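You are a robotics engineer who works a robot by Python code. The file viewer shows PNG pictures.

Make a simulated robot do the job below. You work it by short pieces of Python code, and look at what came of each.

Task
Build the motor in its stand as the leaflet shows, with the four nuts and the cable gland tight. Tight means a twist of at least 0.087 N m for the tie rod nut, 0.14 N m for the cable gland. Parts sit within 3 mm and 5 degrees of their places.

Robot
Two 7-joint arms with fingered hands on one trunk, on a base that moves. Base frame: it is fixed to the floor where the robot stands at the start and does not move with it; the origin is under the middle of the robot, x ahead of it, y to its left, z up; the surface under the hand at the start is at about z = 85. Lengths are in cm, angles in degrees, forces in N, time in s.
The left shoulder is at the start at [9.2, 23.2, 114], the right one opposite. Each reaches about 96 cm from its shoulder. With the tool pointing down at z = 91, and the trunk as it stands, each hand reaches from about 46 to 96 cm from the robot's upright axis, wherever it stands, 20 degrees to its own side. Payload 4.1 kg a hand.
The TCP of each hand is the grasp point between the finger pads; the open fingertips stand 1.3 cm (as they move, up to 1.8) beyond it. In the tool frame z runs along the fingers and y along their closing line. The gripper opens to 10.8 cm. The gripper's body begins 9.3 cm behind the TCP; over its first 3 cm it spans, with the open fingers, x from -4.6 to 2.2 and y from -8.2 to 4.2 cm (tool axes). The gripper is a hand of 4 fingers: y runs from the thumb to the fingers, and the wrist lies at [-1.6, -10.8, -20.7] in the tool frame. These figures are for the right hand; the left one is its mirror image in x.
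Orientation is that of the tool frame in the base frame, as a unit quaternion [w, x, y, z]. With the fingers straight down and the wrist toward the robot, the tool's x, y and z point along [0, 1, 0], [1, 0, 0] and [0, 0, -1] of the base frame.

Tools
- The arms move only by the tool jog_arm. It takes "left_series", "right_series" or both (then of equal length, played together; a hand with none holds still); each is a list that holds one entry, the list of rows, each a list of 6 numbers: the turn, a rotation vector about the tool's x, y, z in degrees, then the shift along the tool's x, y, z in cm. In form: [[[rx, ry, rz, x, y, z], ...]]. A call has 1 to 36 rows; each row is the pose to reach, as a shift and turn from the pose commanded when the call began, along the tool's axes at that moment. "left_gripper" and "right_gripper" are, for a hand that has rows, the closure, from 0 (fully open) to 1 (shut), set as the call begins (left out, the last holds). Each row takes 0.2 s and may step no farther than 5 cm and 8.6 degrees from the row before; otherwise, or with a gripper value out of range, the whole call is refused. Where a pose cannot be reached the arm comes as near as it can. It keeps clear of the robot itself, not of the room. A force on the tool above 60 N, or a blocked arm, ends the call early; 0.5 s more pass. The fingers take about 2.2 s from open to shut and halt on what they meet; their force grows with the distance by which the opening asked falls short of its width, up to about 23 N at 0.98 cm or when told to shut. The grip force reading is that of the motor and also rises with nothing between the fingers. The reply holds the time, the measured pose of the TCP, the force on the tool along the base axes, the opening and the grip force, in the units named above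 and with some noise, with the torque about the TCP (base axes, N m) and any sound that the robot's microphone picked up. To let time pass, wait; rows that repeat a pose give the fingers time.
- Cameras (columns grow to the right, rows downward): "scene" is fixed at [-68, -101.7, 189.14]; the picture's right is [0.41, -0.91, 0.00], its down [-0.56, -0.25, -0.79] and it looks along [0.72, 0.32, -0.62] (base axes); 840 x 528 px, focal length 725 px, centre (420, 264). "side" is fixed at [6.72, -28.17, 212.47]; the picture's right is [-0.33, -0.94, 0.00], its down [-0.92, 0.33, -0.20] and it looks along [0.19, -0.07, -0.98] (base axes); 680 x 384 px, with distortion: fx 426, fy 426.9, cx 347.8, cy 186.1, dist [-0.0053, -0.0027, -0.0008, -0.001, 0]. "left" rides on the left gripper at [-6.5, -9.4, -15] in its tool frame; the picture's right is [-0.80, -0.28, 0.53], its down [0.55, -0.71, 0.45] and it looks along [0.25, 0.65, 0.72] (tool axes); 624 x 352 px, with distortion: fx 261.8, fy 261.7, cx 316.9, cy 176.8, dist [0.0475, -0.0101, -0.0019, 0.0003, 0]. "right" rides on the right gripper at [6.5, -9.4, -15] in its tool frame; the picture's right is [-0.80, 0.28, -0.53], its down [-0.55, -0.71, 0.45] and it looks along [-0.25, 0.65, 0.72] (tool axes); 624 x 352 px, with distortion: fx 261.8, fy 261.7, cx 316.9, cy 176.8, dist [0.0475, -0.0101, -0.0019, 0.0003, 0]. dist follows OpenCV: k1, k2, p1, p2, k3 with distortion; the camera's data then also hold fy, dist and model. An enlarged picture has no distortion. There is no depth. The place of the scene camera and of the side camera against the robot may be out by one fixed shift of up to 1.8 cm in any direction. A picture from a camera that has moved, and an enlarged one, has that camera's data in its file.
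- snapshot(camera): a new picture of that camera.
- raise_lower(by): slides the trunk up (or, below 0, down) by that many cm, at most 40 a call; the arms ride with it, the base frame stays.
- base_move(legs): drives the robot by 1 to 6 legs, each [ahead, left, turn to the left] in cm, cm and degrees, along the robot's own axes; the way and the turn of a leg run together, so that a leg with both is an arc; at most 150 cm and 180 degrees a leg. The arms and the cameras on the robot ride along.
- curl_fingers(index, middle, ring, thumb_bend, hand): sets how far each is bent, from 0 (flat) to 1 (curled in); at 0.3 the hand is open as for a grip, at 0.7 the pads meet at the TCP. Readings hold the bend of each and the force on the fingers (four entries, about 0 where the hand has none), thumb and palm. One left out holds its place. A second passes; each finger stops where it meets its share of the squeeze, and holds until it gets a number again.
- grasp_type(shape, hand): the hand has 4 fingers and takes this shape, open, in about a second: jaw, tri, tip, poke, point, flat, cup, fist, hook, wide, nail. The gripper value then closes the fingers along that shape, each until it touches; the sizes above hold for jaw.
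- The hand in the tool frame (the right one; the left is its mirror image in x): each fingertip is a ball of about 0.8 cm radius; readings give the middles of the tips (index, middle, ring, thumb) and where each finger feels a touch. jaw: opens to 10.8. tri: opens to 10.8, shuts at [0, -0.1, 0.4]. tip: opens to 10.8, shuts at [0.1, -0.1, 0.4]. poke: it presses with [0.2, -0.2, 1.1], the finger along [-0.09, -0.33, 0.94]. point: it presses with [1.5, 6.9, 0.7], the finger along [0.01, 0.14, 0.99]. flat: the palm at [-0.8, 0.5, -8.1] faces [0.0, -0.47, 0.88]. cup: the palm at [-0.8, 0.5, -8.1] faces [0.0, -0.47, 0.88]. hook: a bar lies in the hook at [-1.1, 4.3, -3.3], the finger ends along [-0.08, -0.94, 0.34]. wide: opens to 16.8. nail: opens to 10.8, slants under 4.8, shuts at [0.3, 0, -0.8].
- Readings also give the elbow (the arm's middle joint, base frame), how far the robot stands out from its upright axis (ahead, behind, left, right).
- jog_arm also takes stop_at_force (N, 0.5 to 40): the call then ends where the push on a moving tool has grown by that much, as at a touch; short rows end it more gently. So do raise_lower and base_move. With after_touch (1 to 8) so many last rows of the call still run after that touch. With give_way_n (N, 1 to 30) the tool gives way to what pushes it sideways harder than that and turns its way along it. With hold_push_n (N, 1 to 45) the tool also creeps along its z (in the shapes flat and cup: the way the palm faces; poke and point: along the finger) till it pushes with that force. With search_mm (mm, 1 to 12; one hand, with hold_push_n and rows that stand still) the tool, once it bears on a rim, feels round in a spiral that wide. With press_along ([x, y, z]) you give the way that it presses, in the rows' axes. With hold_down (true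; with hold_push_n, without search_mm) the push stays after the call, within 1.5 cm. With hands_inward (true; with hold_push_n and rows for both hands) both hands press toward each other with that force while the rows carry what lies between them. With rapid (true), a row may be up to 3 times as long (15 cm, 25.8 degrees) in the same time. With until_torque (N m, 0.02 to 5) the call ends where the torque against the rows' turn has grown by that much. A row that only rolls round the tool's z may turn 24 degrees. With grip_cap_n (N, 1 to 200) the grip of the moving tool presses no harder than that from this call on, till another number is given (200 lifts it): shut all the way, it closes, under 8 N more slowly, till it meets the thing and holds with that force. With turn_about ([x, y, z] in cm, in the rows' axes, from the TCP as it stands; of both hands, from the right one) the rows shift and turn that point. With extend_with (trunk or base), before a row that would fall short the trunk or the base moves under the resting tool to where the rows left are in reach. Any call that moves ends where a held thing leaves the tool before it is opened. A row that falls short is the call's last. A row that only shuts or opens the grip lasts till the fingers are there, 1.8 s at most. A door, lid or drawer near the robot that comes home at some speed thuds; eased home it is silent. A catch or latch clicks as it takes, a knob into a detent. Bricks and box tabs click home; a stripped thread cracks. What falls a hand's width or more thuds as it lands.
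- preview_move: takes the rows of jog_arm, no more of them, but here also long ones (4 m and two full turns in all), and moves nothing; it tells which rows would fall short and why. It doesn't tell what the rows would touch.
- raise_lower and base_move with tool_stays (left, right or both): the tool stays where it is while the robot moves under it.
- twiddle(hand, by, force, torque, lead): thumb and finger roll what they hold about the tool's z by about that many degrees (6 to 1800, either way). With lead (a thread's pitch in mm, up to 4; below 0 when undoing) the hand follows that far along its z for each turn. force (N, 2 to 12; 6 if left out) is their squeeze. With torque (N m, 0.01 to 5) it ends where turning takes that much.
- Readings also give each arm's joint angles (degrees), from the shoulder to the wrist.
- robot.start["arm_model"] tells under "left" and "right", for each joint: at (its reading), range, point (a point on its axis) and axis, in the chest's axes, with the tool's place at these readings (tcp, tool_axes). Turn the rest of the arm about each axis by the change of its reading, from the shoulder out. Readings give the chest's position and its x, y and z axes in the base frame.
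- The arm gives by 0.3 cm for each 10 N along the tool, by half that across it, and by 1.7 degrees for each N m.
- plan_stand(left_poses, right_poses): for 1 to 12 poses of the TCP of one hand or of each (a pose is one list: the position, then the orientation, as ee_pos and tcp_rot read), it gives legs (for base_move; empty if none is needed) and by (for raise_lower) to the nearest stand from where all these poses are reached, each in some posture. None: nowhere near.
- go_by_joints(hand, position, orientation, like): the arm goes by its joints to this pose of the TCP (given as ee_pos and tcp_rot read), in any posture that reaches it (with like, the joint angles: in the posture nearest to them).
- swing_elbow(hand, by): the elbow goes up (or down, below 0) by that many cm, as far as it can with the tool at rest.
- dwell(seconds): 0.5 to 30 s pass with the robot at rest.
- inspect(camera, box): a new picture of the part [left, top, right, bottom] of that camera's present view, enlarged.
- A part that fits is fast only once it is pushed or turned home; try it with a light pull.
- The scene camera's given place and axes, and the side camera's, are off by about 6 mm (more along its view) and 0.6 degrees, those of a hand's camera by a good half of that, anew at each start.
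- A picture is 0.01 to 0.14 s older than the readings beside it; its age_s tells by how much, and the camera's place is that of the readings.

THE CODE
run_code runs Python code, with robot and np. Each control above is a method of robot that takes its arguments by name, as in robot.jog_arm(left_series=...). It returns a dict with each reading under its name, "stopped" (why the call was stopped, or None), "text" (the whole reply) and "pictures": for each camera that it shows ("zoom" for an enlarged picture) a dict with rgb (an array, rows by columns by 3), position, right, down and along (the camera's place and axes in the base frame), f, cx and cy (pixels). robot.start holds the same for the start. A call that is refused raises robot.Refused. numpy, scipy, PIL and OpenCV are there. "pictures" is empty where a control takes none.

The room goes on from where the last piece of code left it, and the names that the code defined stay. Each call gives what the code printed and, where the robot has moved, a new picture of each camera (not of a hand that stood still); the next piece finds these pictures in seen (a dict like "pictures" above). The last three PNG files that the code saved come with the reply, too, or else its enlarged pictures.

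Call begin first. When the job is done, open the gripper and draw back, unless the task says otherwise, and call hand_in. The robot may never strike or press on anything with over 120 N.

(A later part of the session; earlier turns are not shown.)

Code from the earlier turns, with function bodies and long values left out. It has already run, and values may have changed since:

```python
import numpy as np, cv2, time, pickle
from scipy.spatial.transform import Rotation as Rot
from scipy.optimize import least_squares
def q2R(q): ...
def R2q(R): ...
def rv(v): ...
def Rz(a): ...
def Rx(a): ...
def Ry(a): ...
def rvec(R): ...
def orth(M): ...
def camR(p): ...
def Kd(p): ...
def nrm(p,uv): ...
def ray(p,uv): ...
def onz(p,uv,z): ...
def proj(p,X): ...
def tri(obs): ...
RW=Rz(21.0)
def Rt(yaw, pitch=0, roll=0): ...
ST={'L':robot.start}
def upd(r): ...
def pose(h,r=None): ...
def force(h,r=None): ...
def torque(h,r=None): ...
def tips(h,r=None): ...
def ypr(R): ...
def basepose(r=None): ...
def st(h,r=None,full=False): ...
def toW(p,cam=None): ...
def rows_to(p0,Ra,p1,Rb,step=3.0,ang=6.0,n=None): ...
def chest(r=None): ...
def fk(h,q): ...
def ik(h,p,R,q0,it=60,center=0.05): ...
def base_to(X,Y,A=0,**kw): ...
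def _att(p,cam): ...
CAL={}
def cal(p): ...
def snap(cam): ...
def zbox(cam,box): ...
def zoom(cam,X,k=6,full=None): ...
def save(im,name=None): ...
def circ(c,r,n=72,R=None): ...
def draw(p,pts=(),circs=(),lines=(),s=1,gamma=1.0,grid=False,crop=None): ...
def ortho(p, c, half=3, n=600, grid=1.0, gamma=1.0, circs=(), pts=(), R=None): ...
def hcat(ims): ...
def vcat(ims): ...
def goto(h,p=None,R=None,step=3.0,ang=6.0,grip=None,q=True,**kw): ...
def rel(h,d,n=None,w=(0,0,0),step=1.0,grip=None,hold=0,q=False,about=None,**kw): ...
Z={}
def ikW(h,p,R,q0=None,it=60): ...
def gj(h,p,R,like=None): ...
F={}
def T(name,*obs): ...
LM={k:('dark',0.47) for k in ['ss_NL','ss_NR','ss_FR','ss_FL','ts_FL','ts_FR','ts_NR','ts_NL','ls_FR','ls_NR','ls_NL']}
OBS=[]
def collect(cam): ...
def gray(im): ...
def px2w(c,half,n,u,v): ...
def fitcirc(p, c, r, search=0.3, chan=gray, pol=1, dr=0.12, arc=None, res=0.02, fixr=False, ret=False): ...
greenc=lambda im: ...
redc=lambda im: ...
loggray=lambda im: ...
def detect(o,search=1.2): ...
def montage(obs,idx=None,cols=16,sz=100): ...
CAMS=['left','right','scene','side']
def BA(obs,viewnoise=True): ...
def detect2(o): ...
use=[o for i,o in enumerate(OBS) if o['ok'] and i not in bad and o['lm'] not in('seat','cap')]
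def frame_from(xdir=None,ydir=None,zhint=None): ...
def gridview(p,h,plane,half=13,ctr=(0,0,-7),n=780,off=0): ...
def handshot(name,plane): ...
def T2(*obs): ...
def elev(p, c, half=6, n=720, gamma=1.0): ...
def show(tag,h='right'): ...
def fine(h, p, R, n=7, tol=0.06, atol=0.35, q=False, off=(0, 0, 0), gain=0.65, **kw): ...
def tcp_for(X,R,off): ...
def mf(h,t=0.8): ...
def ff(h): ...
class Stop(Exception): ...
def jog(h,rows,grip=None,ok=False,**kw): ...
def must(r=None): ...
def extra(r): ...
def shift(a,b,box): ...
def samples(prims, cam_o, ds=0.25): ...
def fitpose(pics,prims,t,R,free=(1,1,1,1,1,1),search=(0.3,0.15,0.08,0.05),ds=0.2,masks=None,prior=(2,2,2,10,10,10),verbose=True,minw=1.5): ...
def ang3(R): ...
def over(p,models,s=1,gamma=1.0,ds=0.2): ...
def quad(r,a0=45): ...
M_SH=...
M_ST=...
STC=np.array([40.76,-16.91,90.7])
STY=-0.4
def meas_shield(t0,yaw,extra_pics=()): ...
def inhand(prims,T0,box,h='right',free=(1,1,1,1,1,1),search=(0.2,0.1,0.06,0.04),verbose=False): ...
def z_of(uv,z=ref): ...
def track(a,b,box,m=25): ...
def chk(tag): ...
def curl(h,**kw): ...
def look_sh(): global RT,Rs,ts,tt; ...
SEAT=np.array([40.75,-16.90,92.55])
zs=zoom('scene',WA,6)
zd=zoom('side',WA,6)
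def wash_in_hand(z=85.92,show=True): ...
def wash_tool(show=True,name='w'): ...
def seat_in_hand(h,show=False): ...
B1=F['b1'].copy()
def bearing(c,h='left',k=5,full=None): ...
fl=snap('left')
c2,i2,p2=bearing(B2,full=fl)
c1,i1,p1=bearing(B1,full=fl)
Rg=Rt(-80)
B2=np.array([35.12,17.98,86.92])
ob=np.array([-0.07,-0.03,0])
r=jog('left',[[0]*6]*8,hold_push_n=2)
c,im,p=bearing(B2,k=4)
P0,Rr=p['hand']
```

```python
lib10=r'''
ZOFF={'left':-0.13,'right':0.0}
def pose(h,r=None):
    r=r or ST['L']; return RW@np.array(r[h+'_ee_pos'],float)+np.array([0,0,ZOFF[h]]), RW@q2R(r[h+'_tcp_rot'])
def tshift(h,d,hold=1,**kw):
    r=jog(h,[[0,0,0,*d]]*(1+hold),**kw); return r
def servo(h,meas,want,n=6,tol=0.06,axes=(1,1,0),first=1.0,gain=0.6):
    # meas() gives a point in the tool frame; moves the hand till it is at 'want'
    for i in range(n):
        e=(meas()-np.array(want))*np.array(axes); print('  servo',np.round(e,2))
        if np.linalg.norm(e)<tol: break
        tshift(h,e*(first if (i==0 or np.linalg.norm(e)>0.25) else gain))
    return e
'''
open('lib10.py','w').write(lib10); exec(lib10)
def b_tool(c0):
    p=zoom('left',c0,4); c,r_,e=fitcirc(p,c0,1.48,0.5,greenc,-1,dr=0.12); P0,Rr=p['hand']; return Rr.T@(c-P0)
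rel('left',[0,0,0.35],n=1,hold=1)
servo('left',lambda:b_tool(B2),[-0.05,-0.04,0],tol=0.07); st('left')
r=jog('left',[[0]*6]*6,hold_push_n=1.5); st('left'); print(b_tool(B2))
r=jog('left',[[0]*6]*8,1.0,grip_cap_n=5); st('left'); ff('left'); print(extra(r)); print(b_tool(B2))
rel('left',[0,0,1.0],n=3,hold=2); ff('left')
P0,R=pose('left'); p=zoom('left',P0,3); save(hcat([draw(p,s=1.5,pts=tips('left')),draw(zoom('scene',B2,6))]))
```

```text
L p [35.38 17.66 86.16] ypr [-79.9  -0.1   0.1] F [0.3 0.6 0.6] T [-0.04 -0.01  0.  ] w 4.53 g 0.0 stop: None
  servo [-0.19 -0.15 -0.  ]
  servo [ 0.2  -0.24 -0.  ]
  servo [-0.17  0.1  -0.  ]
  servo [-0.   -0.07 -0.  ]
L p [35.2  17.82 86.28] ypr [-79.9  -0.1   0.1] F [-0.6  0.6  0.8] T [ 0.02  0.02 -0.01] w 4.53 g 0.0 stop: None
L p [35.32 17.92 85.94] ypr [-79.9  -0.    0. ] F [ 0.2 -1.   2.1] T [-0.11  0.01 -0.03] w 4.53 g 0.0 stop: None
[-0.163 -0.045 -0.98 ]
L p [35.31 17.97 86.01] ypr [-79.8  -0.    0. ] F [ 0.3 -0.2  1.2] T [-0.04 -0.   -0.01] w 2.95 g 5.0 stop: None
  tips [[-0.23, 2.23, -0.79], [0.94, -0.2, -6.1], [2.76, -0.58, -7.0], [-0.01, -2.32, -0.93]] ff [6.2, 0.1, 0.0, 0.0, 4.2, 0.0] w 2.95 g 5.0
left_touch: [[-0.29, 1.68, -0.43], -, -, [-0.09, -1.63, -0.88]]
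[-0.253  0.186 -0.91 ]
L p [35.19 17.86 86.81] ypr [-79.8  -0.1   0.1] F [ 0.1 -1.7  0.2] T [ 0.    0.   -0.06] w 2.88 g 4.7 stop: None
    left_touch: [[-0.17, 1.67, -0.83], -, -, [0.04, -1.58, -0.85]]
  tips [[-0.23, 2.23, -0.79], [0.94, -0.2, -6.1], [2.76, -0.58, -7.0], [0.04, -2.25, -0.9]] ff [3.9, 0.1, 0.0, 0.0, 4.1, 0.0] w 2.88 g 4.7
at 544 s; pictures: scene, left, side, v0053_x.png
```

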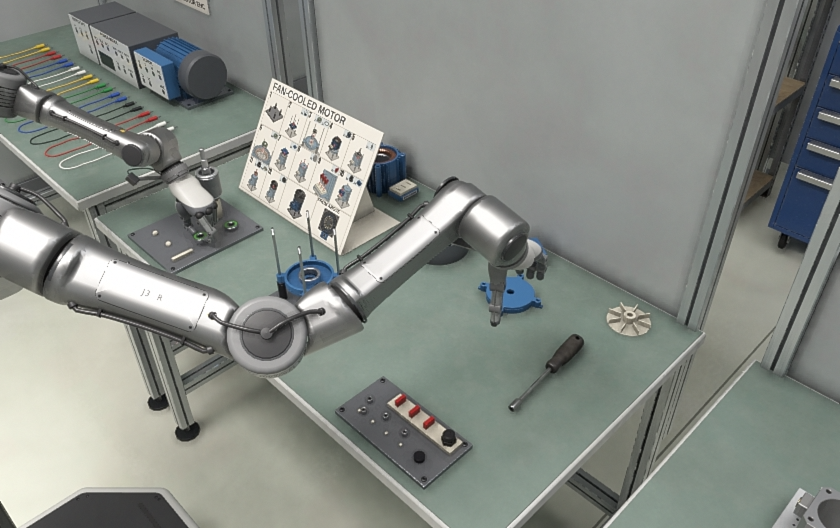

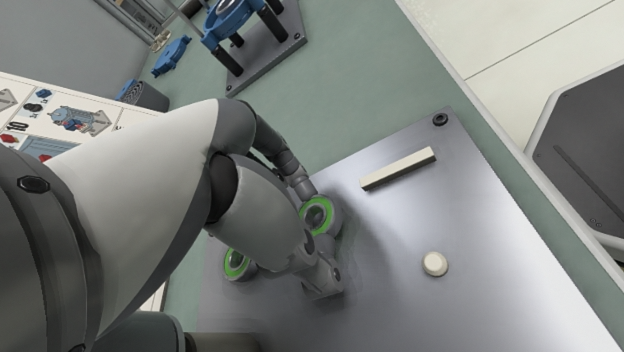

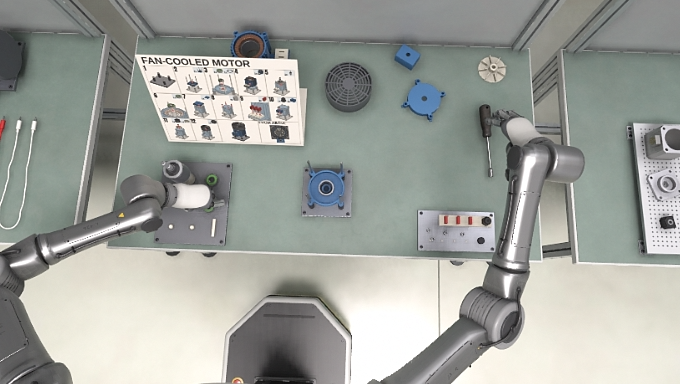

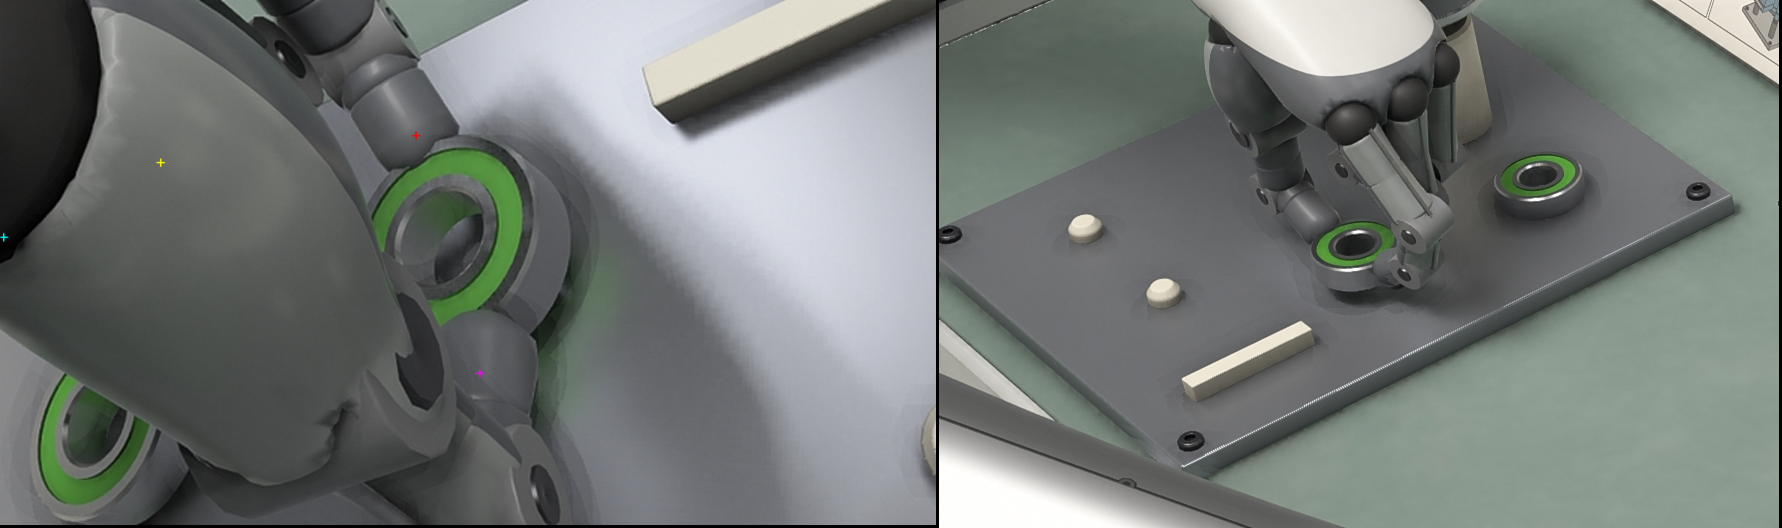

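```python
M_B=[('c',[0,0,0],1.48),('c',[0,0,0],1.05),('c',[0,0,-1.05],1.74,'near'),('s',[0,0,-0.1],[0,0,-1.0],1.75)]
BBOX=[255,165,395,270]
P0,R=pose('left'); TB=(np.array([-0.15,0.05,-0.93]),R.T@np.eye(3))
def bchk(tag,search=(0.12,0.06,0.03,0.03)):
    global TB,pb,wb
    p=zbox('left',BBOX); P0,R=p['hand']; t,Ro=fitpose([p],M_B,P0+R@TB[0],R@TB[1],free=(1,1,1,1,1,0),search=search,ds=0.08,verbose=False,prior=(1,1,0.15,10,10,10))
    TB=(R.T@(t-P0),R.T@Ro); pb=p; wb=(t,Ro); print(tag,np.round(TB[0],2),np.round(ang3(Ro)[1:],1),ST['L']['left_gripper_width'],ST['L']['left_finger forces'])
bchk('a',(0.2,0.12,0.06,0.03,0.03)); mf('left',4); bchk('b'); rel('left',[0,0,0.6],n=1,q=True); bchk('c')
save(over(pb,[(M_B,*wb)],s=1.5,ds=.1))
```

```text
a [-0.18  0.02 -1.11] [-0.  -0.4] 2.88 [3.9, 0.1, 0.0, 0.0, 4.1, 0.0]
b [-0.18  0.02 -1.13] [ 0.1 -0.5] 2.88 [3.9, 0.1, 0.0, 0.0, 4.0, 0.0]
c [-0.27  0.07 -1.15] [-4.8 -7.5] 2.88 [4.0, 0.0, 0.0, 0.0, 4.0, 0.1]
at 549 s; pictures: scene, left, side, v0054_x.png
```

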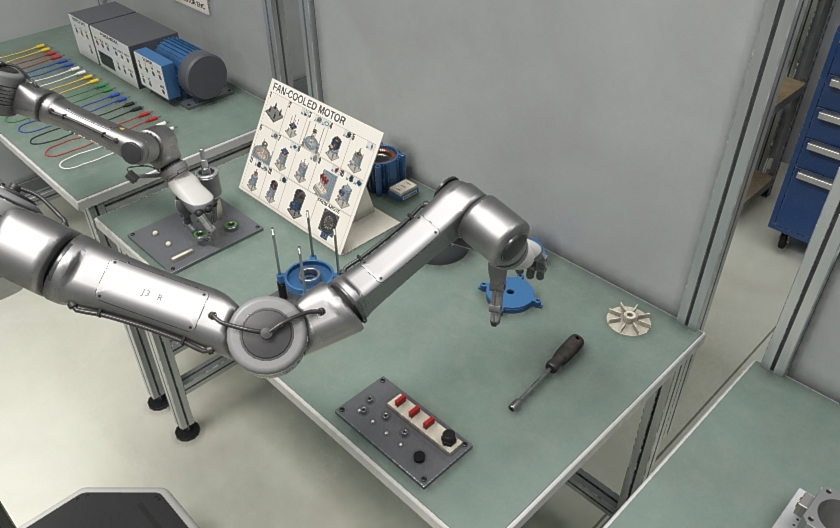

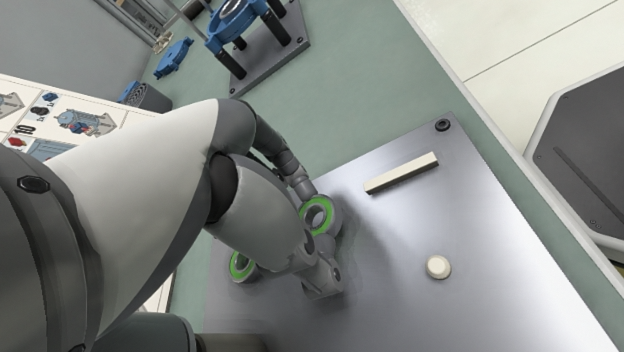

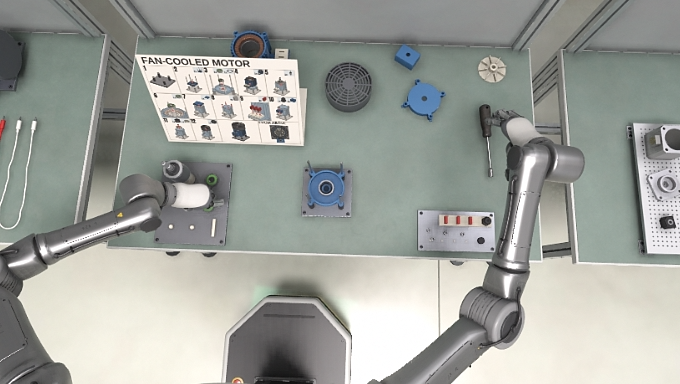

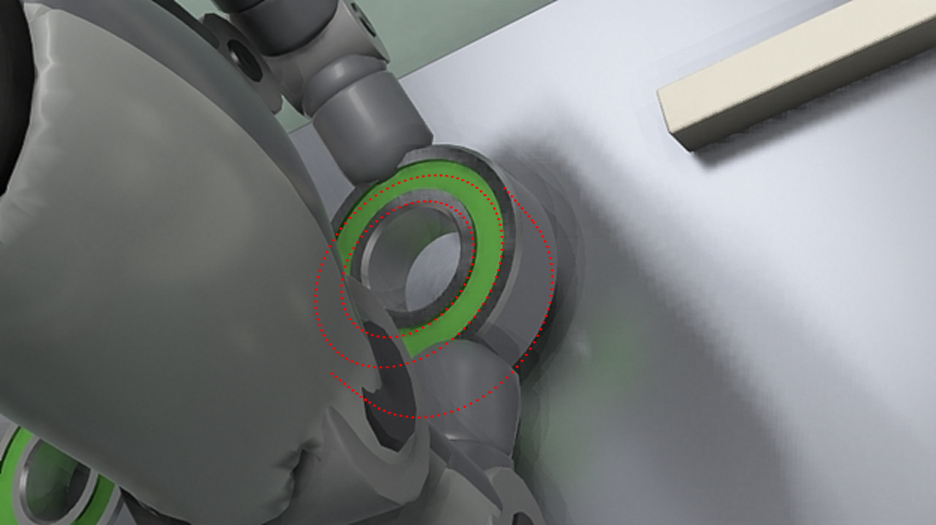

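```python
r=robot.inspect(camera='left',box=BBOX); print(list(r.keys()))
HE={}
for h in ('left','right'):
    Ts=[];Rs_=[]
    for o in OBS:
        if o['cam']==h:
            P0,R=o['p']['hand']; Ts.append(R.T@(o['p']['raw']['position']-P0)); Rs_.append(R.T@camR(o['p']['raw']))
    Ts=np.array(Ts); print(h,Ts.mean(0),Ts.std(0)); HE[h]=(np.median(Ts,0),orth(np.mean(Rs_,0))); print(np.std([rvec(HE[h][1].T@x) for x in Rs_],0))
print(Rr.T@(pb['raw']['position']-pb['hand'][0]))
lib11=r'''
def _att(p,cam):
    p=toW(p,cam)
    p['raw']={k:p[k].copy() for k in('position','right','down','along')}
    if cam in('left','right'):
        R=camR(p['raw'])@HE[cam][1].T; p['hand']=(p['raw']['position']-R@HE[cam][0]+np.array([0,0,ZOFF[cam]]),R)
    return cal(p)
'''
open('lib11.py','w').write(lib11); exec(lib11)
TB=(np.array([-0.18,0.02,-1.1]),R.T@np.eye(3)); P0,R=pose('left'); TB=(TB[0],R.T)
bchk('d',(0.2,0.12,0.06,0.03,0.03)); print(pb['hand'][0],pose('left')[0])
save(over(pb,[(M_B,*wb)],s=1.5,ds=.1))
```

```text
['stopped', 'text', '3.35 times; it has an f, cx and cy of its own', 'pictures']
left [ -6.502  -9.417 -14.979] [0.087 0.055 0.11 ]
[0.054 0.142 0.088]
right [  6.729  -9.284 -15.118] [0.099 0.157 0.069]
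[0.041 0.096 0.112]
[ -6.782  -9.244 -15.17 ]
d [-0.05  0.16 -0.79] [ 0.7 -0.5] 2.88 [4.0, 0.0, 0.0, 0.0, 4.0, 0.1]
[35.064 17.756 87.652] [35.301 17.953 87.52 ]
at 549 s; pictures: v0055_x.png
```

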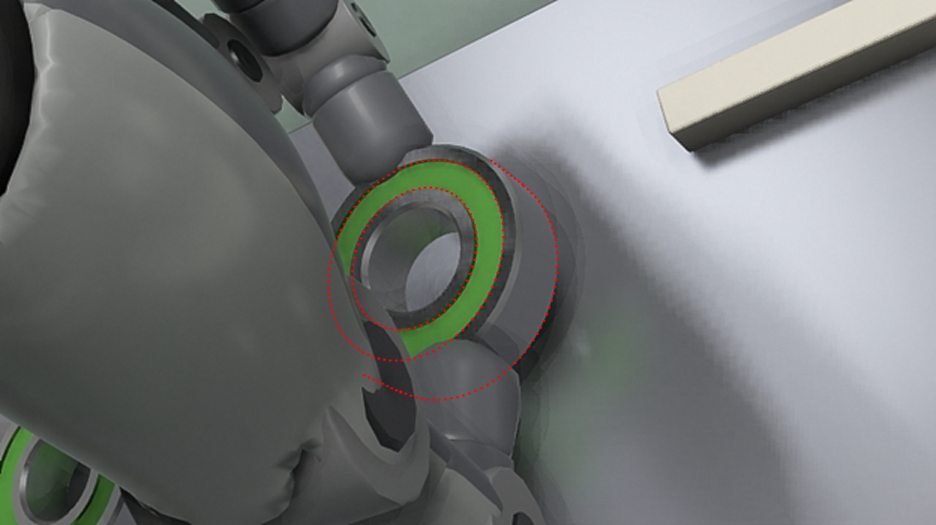

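```python
def from_reading(p,h):
    q=dict(p); P0,R=pose(h); P0=P0-np.array([0,0,ZOFF[h]]); Rc=R@HE[h][1]; q['raw']={'position':P0+R@HE[h][0],'right':Rc[:,0],'down':Rc[:,1],'along':Rc[:,2]}; return cal(q)
rowsA=[];cmd=np.zeros(3)
lp=np.array([28.9,22.8,86.4])
for d in ([0,0,0],[.1,0,0],[0,0,0],[-.1,0,0],[0,.1,0],[0,-.1,0],[0,0,.1],[0,0,-.1],[.02,0,0],[-.02,0,0],[0,0,0]):
    rel('left',d,n=1,hold=1,q=True); cmd+=d; ra=pose('left')[0]
    mf('left',0.5); rb=pose('left')[0]
    p=zoom('left',F['ls_NR'],6); o={'lm':'ls_NR','p':p}; X=fitcirc(p,F['ls_NR'],0.5,0.5,loggray,1,dr=0.1,fixr=True)[0]; uv=proj(p,X)
    Xr=onz(from_reading(p,'left'),uv,X[2])
    print(d,'read',np.round(ra-cmd,2),'after dwell',np.round(rb-cmd,2),'pic',np.round(p['hand'][0]-cmd,2),'screw pic',np.round(X[:2],2),'screw read',np.round(Xr[:2],2))
print(F['ls_NR'])
```

```text
[0, 0, 0] read [35.35 17.95 87.53] after dwell [35.35 17.95 87.53] pic [35.11 17.76 87.66] screw pic [24.84 13.56] screw read [25.1  13.84]
[0.1, 0, 0] read [35.18 17.83 87.45] after dwell [35.19 17.82 87.45] pic [35.13 17.99 87.78] screw pic [24.91 13.71] screw read [25.01 13.78]
[0, 0, 0] read [35.19 17.82 87.45] after dwell [35.19 17.82 87.45] pic [35.13 17.99 87.77] screw pic [24.92 13.72] screw read [25.02 13.79]
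[-0.1, 0, 0] read [35.29 17.82 87.45] after dwell [35.29 17.82 87.45] pic [35.23 17.99 87.77] screw pic [24.92 13.72] screw read [25.02 13.79]
[0, 0.1, 0] read [35.23 17.89 87.45] after dwell [35.25 17.89 87.46] pic [35.13 17.81 87.71] screw pic [24.84 13.56] screw read [25.   13.82]
[0, -0.1, 0] read [35.28 17.87 87.37] after dwell [35.28 17.87 87.38] pic [35.39 17.81 87.61] screw pic [25.06 13.6 ] screw read [24.99 13.85]
[0, 0, 0.1] read [35.27 17.8  87.43] after dwell [35.28 17.81 87.43] pic [35.21 17.8  87.45] screw pic [24.86 13.71] screw read [24.93 13.74]
[0, 0, -0.1] read [35.24 17.81 87.37] after dwell [35.23 17.82 87.37] pic [35.11 17.84 87.5 ] screw pic [24.85 13.74] screw read [25.   13.81]
[0.02, 0, 0] read [35.26 17.83 87.38] after dwell [35.26 17.82 87.38] pic [35.13 17.83 87.52] screw pic [24.84 13.73] screw read [24.99 13.8 ]
[-0.02, 0, 0] read [35.28 17.82 87.38] after dwell [35.28 17.82 87.38] pic [35.15 17.83 87.52] screw pic [24.84 13.72] screw read [24.99 13.8 ]
[0, 0, 0] read [35.28 17.82 87.38] after dwell [35.28 17.82 87.38] pic [35.15 17.83 87.52] screw pic [24.84 13.72] screw read [24.99 13.8 ]
[24.953 13.677 85.97 ]
at 560 s; pictures: scene, side, 907_zoom.png, 911_zoom.png, 915_zoom.png
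```

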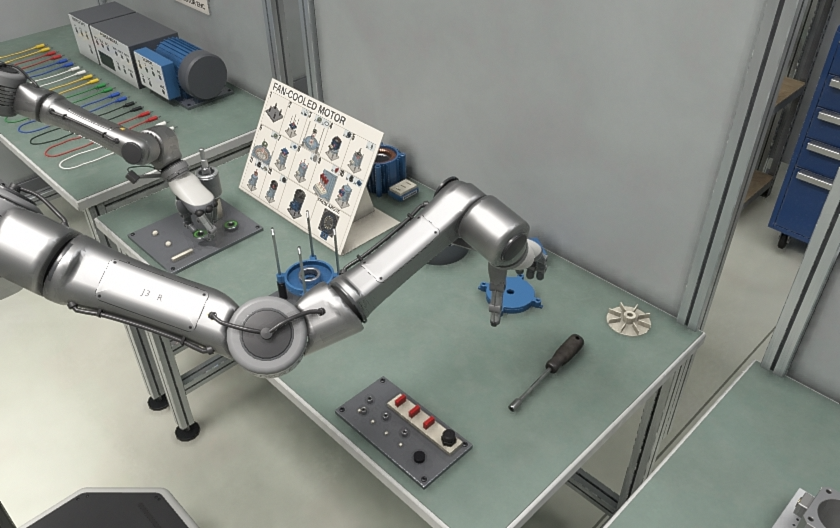

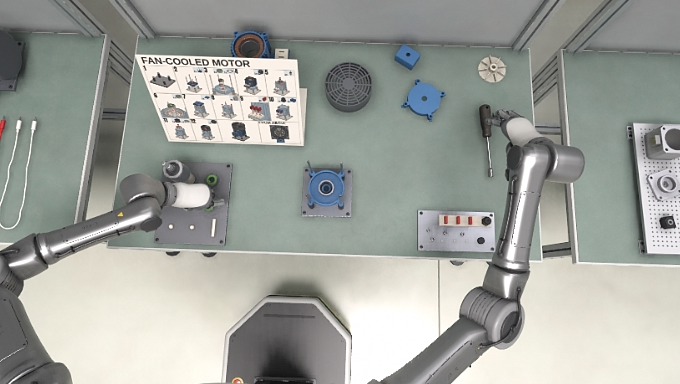

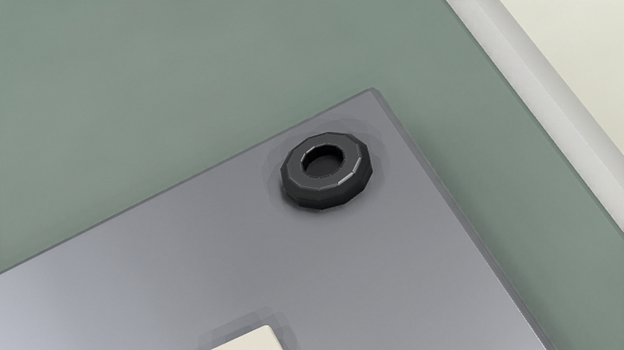

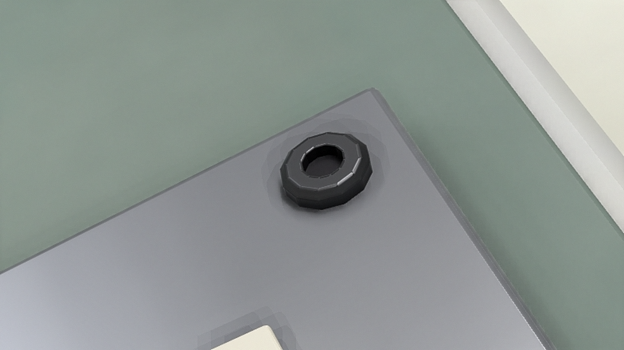

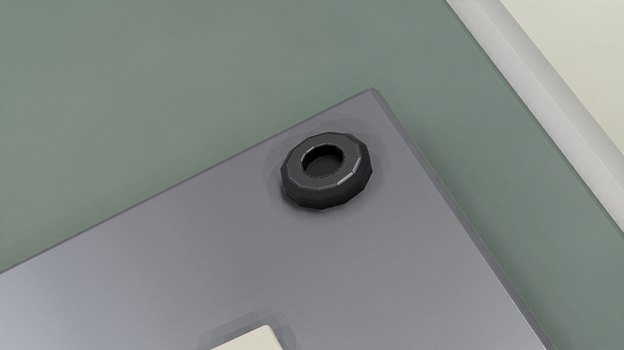

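```python
Mx=np.diag([-1,1,1.])
Rl=HE['left'][1]; Rr_=HE['right'][1]; Rl_from_r=Mx@Rr_@Mx; print(rvec(Rl.T@Rl_from_r))
Rl=orth(Rl+Rl_from_r); HE={'left':(np.array([-6.52,-9.4,-15.0]),Rl),'right':(np.array([6.52,-9.4,-15.0]),Mx@Rl@Mx)}
lib11=r'''
def fuse(p,cam,P0,R,w=0.27):
    # P0,R: the TCP reading (without ZOFF)
    Rp=camR(p['pic'])@HE[cam][1].T; Pp=p['pic']['position']-R@HE[cam][0]
    if np.linalg.norm(Pp-P0)>0.7 or np.linalg.norm(rvec(R.T@Rp))>1.5: w=1.0; print('(picture pose used)')
    Rf=R@rv(rvec(R.T@Rp)*max(w,0.5)); Pf=P0+(Pp-P0)*w; Rc=Rf@HE[cam][1]
    p['raw']={'position':Pf+Rf@HE[cam][0],'right':Rc[:,0],'down':Rc[:,1],'along':Rc[:,2]}; p['hand']=(Pf+np.array([0,0,ZOFF[cam]]),Rf)
def _att(p,cam):
    p=toW(p,cam)
    p['raw']={k:p[k].copy() for k in('position','right','down','along')}
    if cam in('left','right'):
        p['pic']=p['raw']; P0,R=pose(cam); fuse(p,cam,P0-np.array([0,0,ZOFF[cam]]),R)
    return cal(p)
'''
open('lib11.py','w').write(lib11); exec(lib11)
for o in OBS:
    if o['cam'] in HE and 'pic' not in o['p']:
        p=o['p']; p['pic']=p['raw']; P0,R=p['hand']; fuse(p,o['cam'],P0,R)
CAL0={k:v.copy() for k,v in CAL.items()}; F0={k:v.copy() for k,v in F.items()}
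def BA2(obs,extra_res=None):
    names=sorted(set(o['lm'] for o in obs)); views=sorted(set(o['view'] for o in obs if o['cam'] in('left','right')))
    x0=np.r_[np.concatenate([CAL.get(c,np.zeros(6)) for c in CAMS]),np.concatenate([F[n] for n in names]),np.zeros(6*len(views))]
    ci=np.array([CAMS.index(o['cam']) for o in obs]); li=np.array([names.index(o['lm']) for o in obs]); vi=np.array([views.index(o['view']) if o['view'] in views else len(views) for o in obs])
    N=np.array([nrm(o['p'],o['uv'])[0] for o in obs]); Rr=np.array([camR(o['p']['raw']) for o in obs]); O=np.array([o['p']['raw']['position'] for o in obs]); nl=len(names)
    def res(x,raw=False):
        C=x[:24].reshape(4,6); P=x[24:24+3*nl].reshape(-1,3); V=np.vstack([x[24+3*nl:].reshape(-1,6),np.zeros(6)])
        dR=Rot.from_rotvec(np.radians(C[ci,:3]+V[vi,:3])).as_matrix()
        Xc=np.einsum('nji,nj->ni',Rr,P[li]-O)-C[ci,3:]-V[vi,3:]; Xc=np.einsum('nji,nj->ni',dR,Xc)
        e=(Xc[:,:2]-N*Xc[:,2:3])/np.sqrt(1+(N**2).sum(1))[:,None]
        if raw: return e
        pri=C/np.array([[.4]*3+[.4]*3]*2+[[.7]*3+[1.5]*3]*2)
        zs=np.array([P[names.index(k),2] for k in ('ss_NL','ss_NR','ss_FR','ss_FL')]).mean()
        zl=np.array([P[names.index(k),2] for k in ('ls_NL','ls_NR','ls_FR','ts_FL','ts_NR','ts_NL')])
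        return np.r_[e.ravel()/0.02,pri.ravel(),(V[:-1]/np.array([.07]*3+[.05]*3)).ravel(),(zs-86.14)/0.05,(zl-zl.mean())/0.04]
    s=least_squares(res,x0,loss='soft_l1',f_scale=2); x=s.x
    for i,c in enumerate(CAMS): CAL[c]=x[6*i:6*i+6]; print(c,CAL[c], 'tool-frame shift',HE[c][1]@CAL[c][3:] if c in HE else '')
    for i,n in enumerate(names): F[n]=x[24+3*i:27+3*i]
    e=res(x,True)
    for i,c in enumerate(CAMS): print(c,'median err cm',np.median(np.linalg.norm(e[ci==i],axis=1)))
    print('view noise',x[24+3*nl:].reshape(-1,6).std(0))
BA2(use)
for k in LM:
    if k not in('cap','seat','ts_FR'): print(k,F[k],F[k]-F0[k])
```

```text
[-0.078 -0.034  0.076]
left [-0.176  0.064  0.29  -0.11   0.3   -0.478] tool-frame shift [ 0.133 -0.491 -0.268]
right [-0.268 -0.323 -0.063 -0.31  -0.172  0.062] tool-frame shift [0.326 0.073 0.132]
scene [ 0.015 -0.136  0.441 -0.59  -0.425  2.259] tool-frame shift 
side [ 0.25   0.265 -0.085 -0.614  0.536 -0.06 ] tool-frame shift 
left median err cm 0.006538051459920023
right median err cm 0.007871600759869013
scene median err cm 0.0074420490482053165
side median err cm 0.008752973724765172
view noise [0.033 0.031 0.029 0.029 0.031 0.032]
ss_NL [ 34.347 -10.365  86.14 ] [0.028 0.008 0.046]
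ss_NR [ 34.28  -23.362  86.144] [ 0.028 -0.011 -0.004]
ss_FR [ 47.276 -23.423  86.136] [ 0.062 -0.009 -0.017]
ss_FL [ 47.338 -10.434  86.134] [0.045 0.007 0.053]
ts_FL [ 35.165 -45.362  86.147] [ 0.043 -0.077 -0.065]
ts_NR [ 25.063 -66.293  86.158] [ 0.018 -0.131 -0.106]
ts_NL [ 25.165 -45.311  86.159] [ 0.017 -0.075 -0.076]
ls_FR [47.951 13.549 86.148] [ 0.018 -0.004  0.141]
ls_NR [24.971 13.661 86.141] [ 0.018 -0.016  0.171]
ls_NL [25.063 32.644 86.154] [-0.009 -0.024  0.186]
b1 [43.377 17.931 87.109] [ 0.012 -0.017  0.165]
b2 [35.101 18.017 87.113] [ 0.01  -0.043  0.191]
j1 [ 33.145 -52.335  87.77 ] [ 0.038 -0.096 -0.081]
j2 [ 33.124 -55.956  87.758] [ 0.04  -0.104 -0.085]
j3 [ 33.106 -59.559  87.742] [ 0.042 -0.105 -0.088]
top [ 71.54  -46.498  86.771] [ 0.105 -0.059 -0.021]
lid [ 85.601 -41.16   88.462] [ 0.119 -0.048 -0.001]
fan [ 82.965 -68.905  86.974] [ 0.136 -0.108 -0.044]
at 560 s; pictures: none, as the robot has not moved
```

```python
ZOFF['left']=0.0
for p in Z.values(): cal(p)
cal(zs); cal(zd)
zs=zoom('scene',SEAT+[0,0,3],4.5); zd=zoom('side',SEAT+[0,0,3],6)
SEAT,RSEAT=fitpose([zs,zd],M_SH,SEAT,Rz(-0.3)); 
t_,R_=fitpose([Z['sc_stand'],Z['sd_mid']],M_ST,STC,Rz(STY))
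P0,R=pose('left'); TB=(np.array([-0.1,0.05,-0.95]),R.T)
bchk('e',(0.2,0.12,0.06,0.03,0.03))
rel('left',[0,0,10],step=1.0,q=True); bchk('up')
rel('left',[0,-10,9.5],step=1.5,q=True)
goto('left',[SEAT[0],SEAT[1],107.2],Rt(-78),step=1.5,ang=3); bchk('over')
Rg=Rt(-78)
fine('left',[SEAT[0],SEAT[1],107],Rg,off=[TB[0][0],TB[0][1],0],tol=0.15)
must(rel('left',[0,0,-9],step=0.8,stop_at_force=2.5))
must(rel('left',[0,0,-4],step=0.5,stop_at_force=2.5)); bchk('down')
t=seat_in_hand('left',True)
save(over(pb,[(M_B,*wb),(M_SH[:1],t,np.eye(3))],s=1.5,ds=.1))
```

```text
fit t [ 40.79 -16.92  92.6 ] yaw/tilt [-0.43 -0.06 -0.11] inliers 950/1618
fit t [ 40.82 -16.88  90.74] yaw/tilt [-0.3   0.   -0.03] inliers 350/507
e [-0.05  0.19 -0.8 ] [ 0.7 -0.7] 2.88 [4.0, 0.0, 0.1, 0.0, 3.9, 0.0]
up [-0.05  0.19 -0.82] [ 0.2 -0.7] 2.88 [4.0, 0.1, 0.0, 0.0, 4.0, 0.0]
over [-0.01  0.25 -0.71] [ 0.3 -0.3] 2.87 [4.0, 0.1, 0.0, 0.0, 4.0, 0.0]
fine 6 err [-0.04  0.04  0.01] L p [ 40.71 -16.64 107.01] ypr [-78.2   0.2  -0.1] F [ 0.2 -0.6 -0.5] T [-0.01 -0.01 -0.02] w 2.87 g 5.2 stop: None
L p [ 40.85 -16.57  98.14] ypr [-78.2  -0.4   0.1] F [ 0.5 -0.1 -0.2] T [ 0.01 -0.01  0.  ] w 2.87 g 4.7 stop: None
    left_touch: [[-0.18, 1.71, -0.81], -, -, [0.01, -1.63, -0.93]]
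L p [ 40.73 -16.76  94.04] ypr [-78.2  -0.4   0.1] F [ 0.  -0.4  0.1] T [-0.01  0.01  0.01] w 2.87 g 4.8 stop: None
    left_touch: [[-0.16, 1.74, -0.78], -, -, [0.04, -1.6, -0.97]]
down [-0.05  0.18 -0.83] [ 0.2 -0.7] 2.87 [4.0, 0.0, 0.0, 0.1, 4.0, 0.1]
fit t [ 40.75 -16.99  92.6 ] yaw/tilt [-0.45  0.    0.  ] inliers 316/807
at 579 s; pictures: scene, left, side, v0056_x.png, v0057_x.png
```

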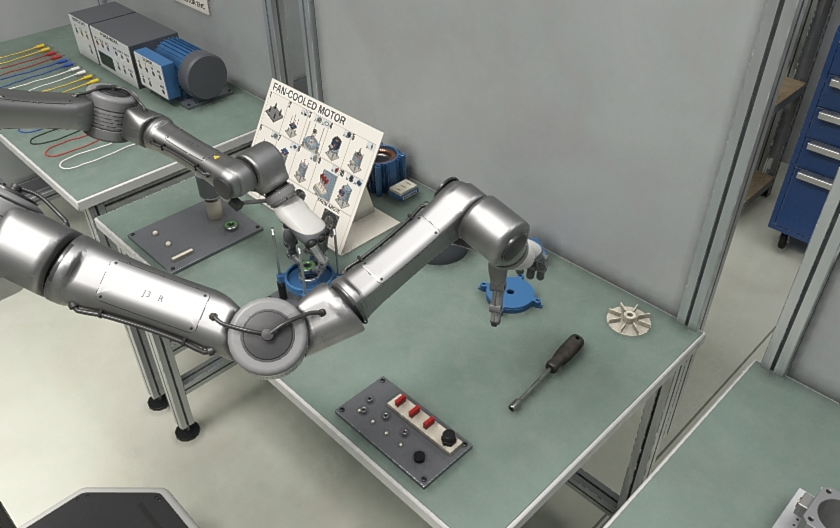

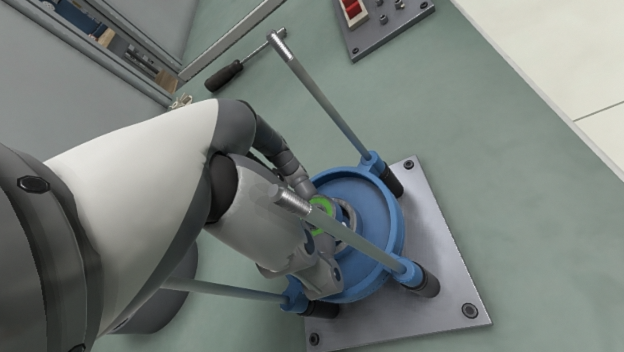

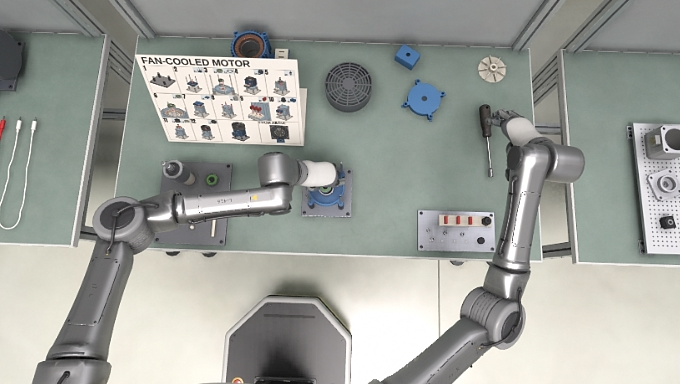

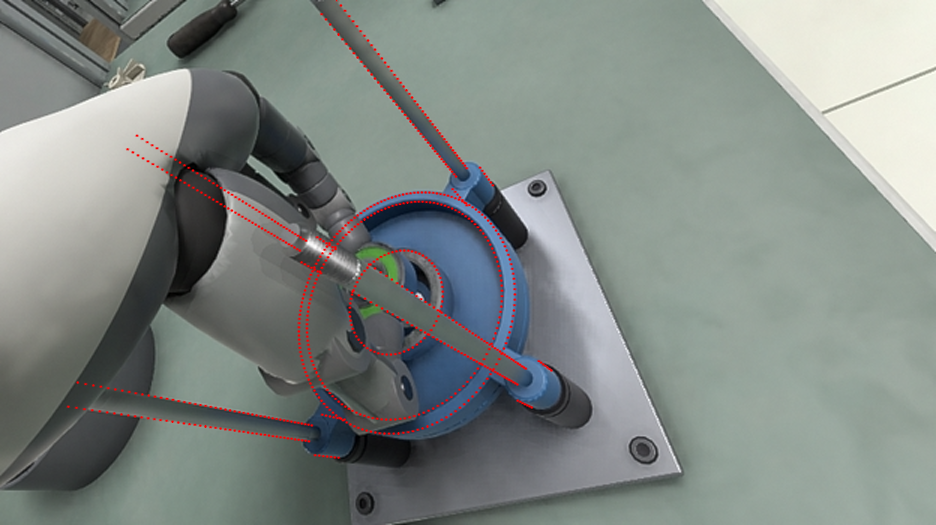

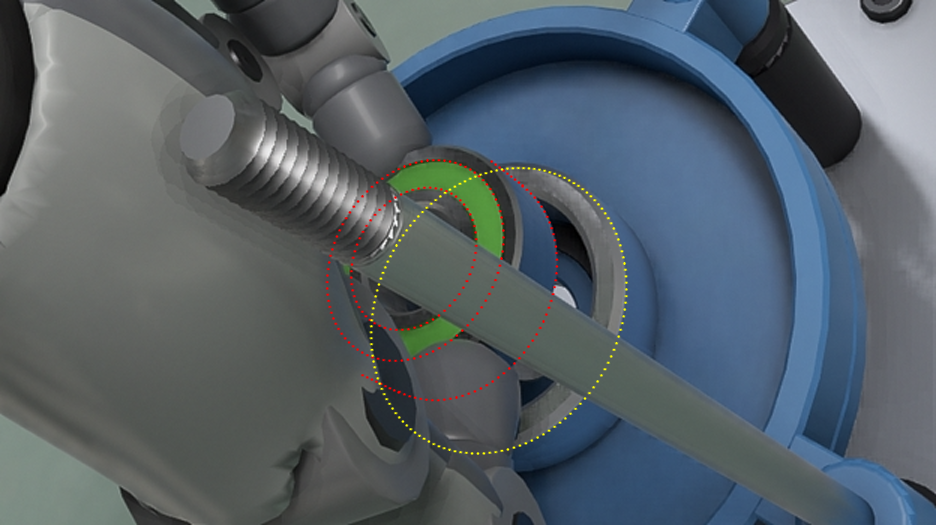

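```python
def seat_tool(h='left'):
    box=[230,60,560,352] if h=='left' else [64,60,394,352]
    p=zbox(h,box); t,R=fitpose([p],M_SH,SEAT,Rz(-0.4),free=(1,1,0,0,0,1),verbose=False,search=(0.2,0.1,0.05,0.04)); P0,Rr=p['hand']; return Rr.T@(t-P0)
rel('left',[0,0,-0.9],n=3,hold=1,q=True)
servo('left',seat_tool,[-0.11,0.09,0],tol=0.05,gain=0.8)
r=jog('left',[[0]*6]*8,hold_push_n=2.5); st('left'); ff('left'); print(extra(r)); print(seat_tool()); bchk('set')
save(hcat([over(pb,[(M_B,*wb)],s=1.4,ds=.1),draw(zoom('scene',SEAT,6))]))
```

```text
servo [0.03 0.24 0.  ]
  servo [0.03 0.07 0.  ]
  servo [0.02 0.04 0.  ]
  servo [ 0.04 -0.07  0.  ]
  servo [ 0.03 -0.04  0.  ]
  servo [-0.02  0.03  0.  ]
L p [ 40.9  -16.73  92.82] ypr [-78.2  -0.2   0.1] F [0.2 0.1 2.6] T [-0.03 -0.02 -0.05] w 2.9 g 5.2 stop: None
  tips [[-0.23, 2.23, -0.79], [0.94, -0.2, -6.1], [2.76, -0.58, -7.0], [0.04, -2.25, -0.9]] ff [7.7, 0.0, 0.1, 0.0, 4.6, 0.0] w 2.9 g 5.2
left_touch: [[-0.31, 1.86, -0.48], -, -, [0.0, -1.6, -0.88]]
[-0.133  0.098  0.172]
set [-0.05  0.16 -0.84] [0.3 0.1] 2.9 [7.7, 0.0, 0.1, 0.0, 4.6, 0.0]
at 584 s; pictures: scene, left, side, v0058_x.png
```

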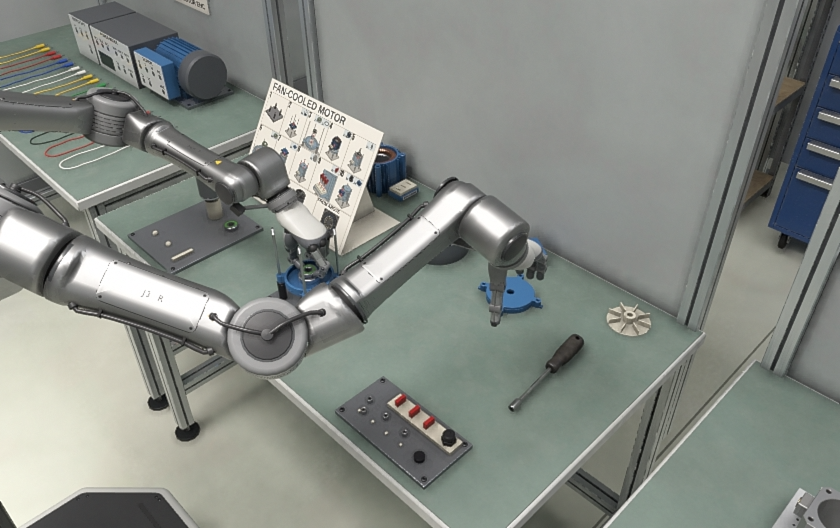

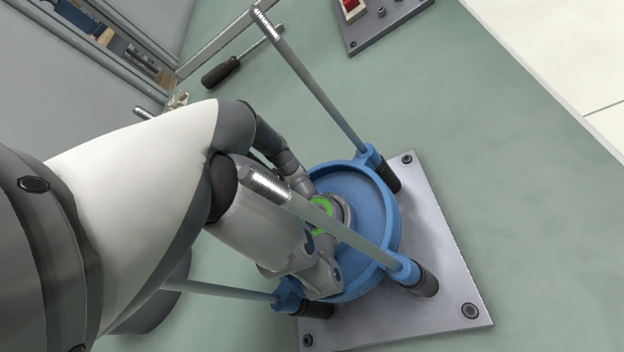

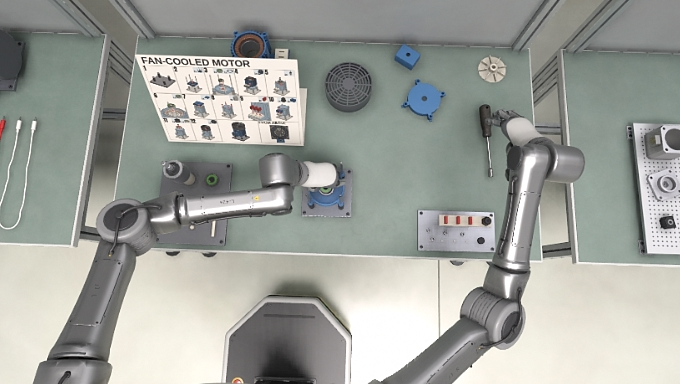

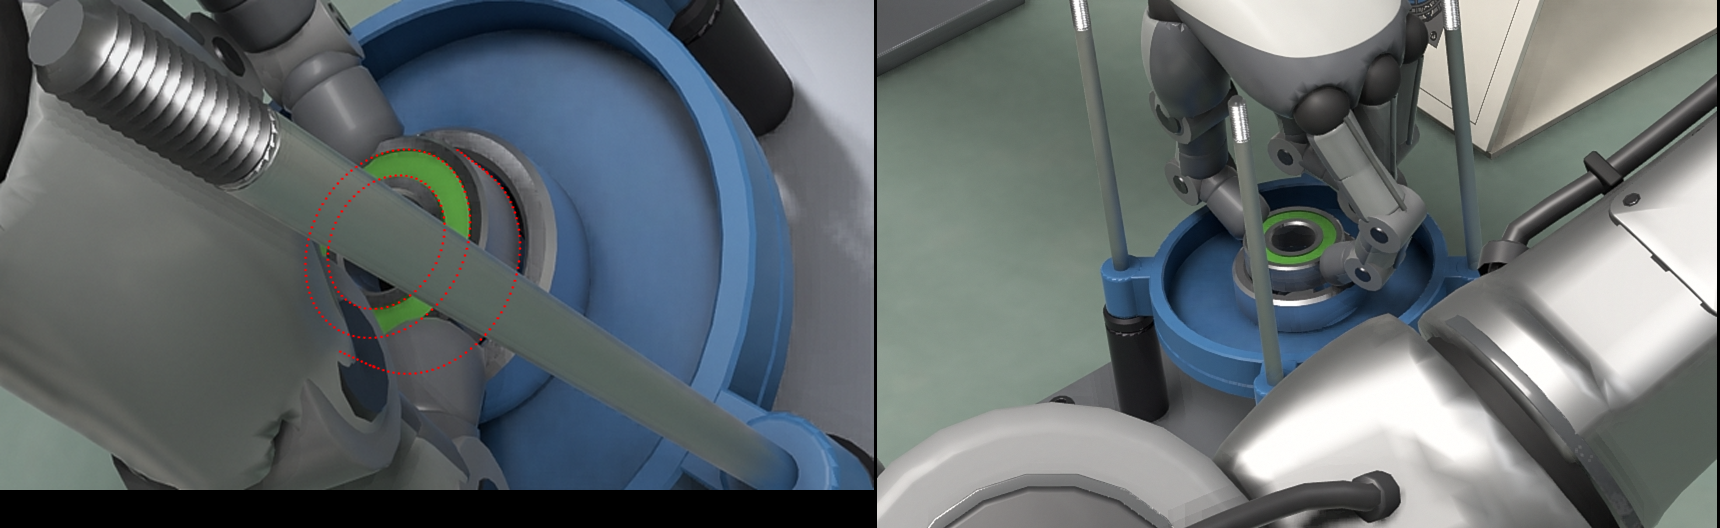

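```python
rel('left',[0,0,0.06],n=1,hold=1,q=True)
r=jog('left',[[0]*6]*5,0.6,ok=True); ff('left'); print(extra(r))
rel('left',[0,0,4],step=0.6,stop_at_force=3); p1=zoom('left',SEAT,4); ps=zoom('scene',SEAT,6)
save(hcat([draw(p1,s=1.4,gamma=.8),draw(ps)]))
```

```text
tips [[0.01, 2.93, -0.78], [0.95, -0.52, -5.08], [2.73, -0.85, -5.96], [0.15, -3.0, -0.89]] ff [0.0, 0.1, 0.0, 0.0, 0.0, 0.1] w 4.46 g 0.0

L p [ 40.98 -16.81  96.85] ypr [-78.1  -0.3   0.3] F [-0.4 -1.3  0.5] T [-0.02  0.02  0.  ] w 4.46 g 0.1 stop: None
at 589 s; pictures: scene, left, side, v0059_x.png
```

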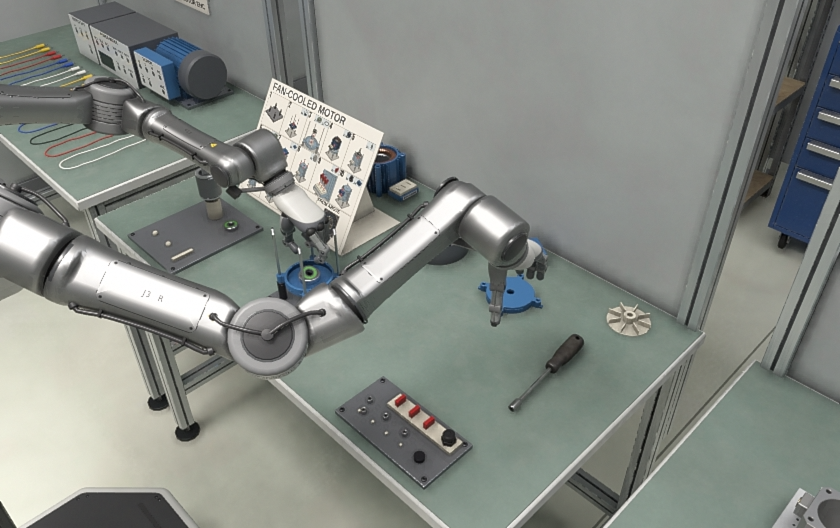

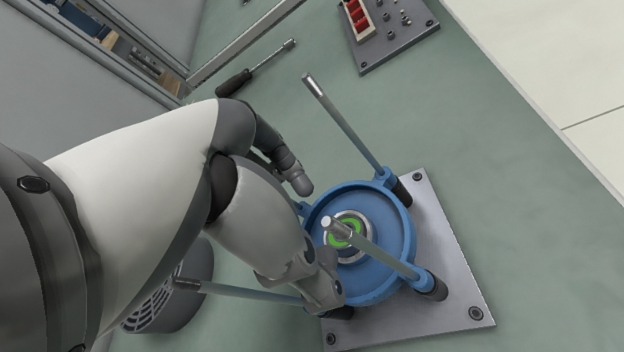

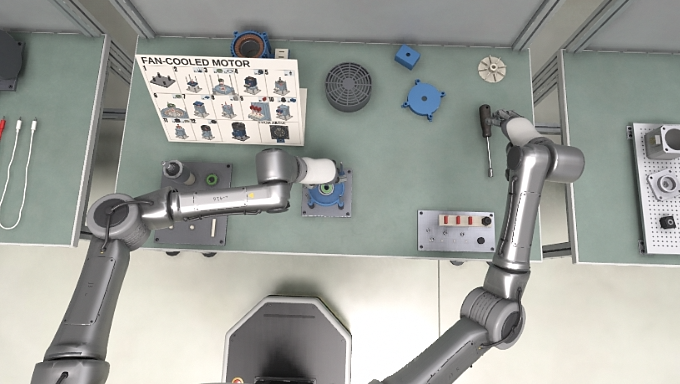

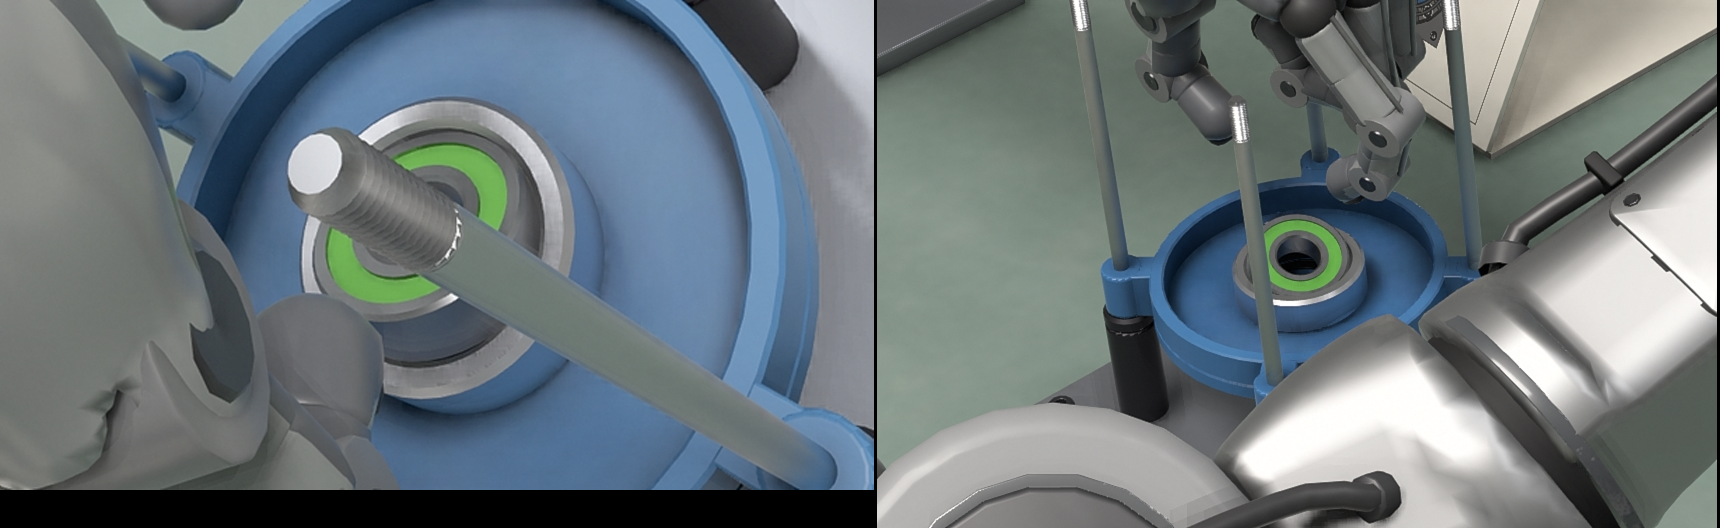

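```python
zd=zoom('side',SEAT,6)
tb,Rb=fitpose([p1,ps],M_B,SEAT+[0,-0.1,0.4],Rx(13),free=(1,1,1,1,1,0),search=(0.3,0.2,0.1,0.05,0.03),ds=0.08)
save(hcat([over(p1,[(M_B,tb,Rb)],s=1.4,ds=.1),over(ps,[(M_B,tb,Rb)],ds=.15)]))
```

```text
fit t [ 40.74 -17.12  93.24] yaw/tilt [ -0.35  -2.88 -20.86] inliers 272/568
at 589 s; pictures: v0060_x.png
```

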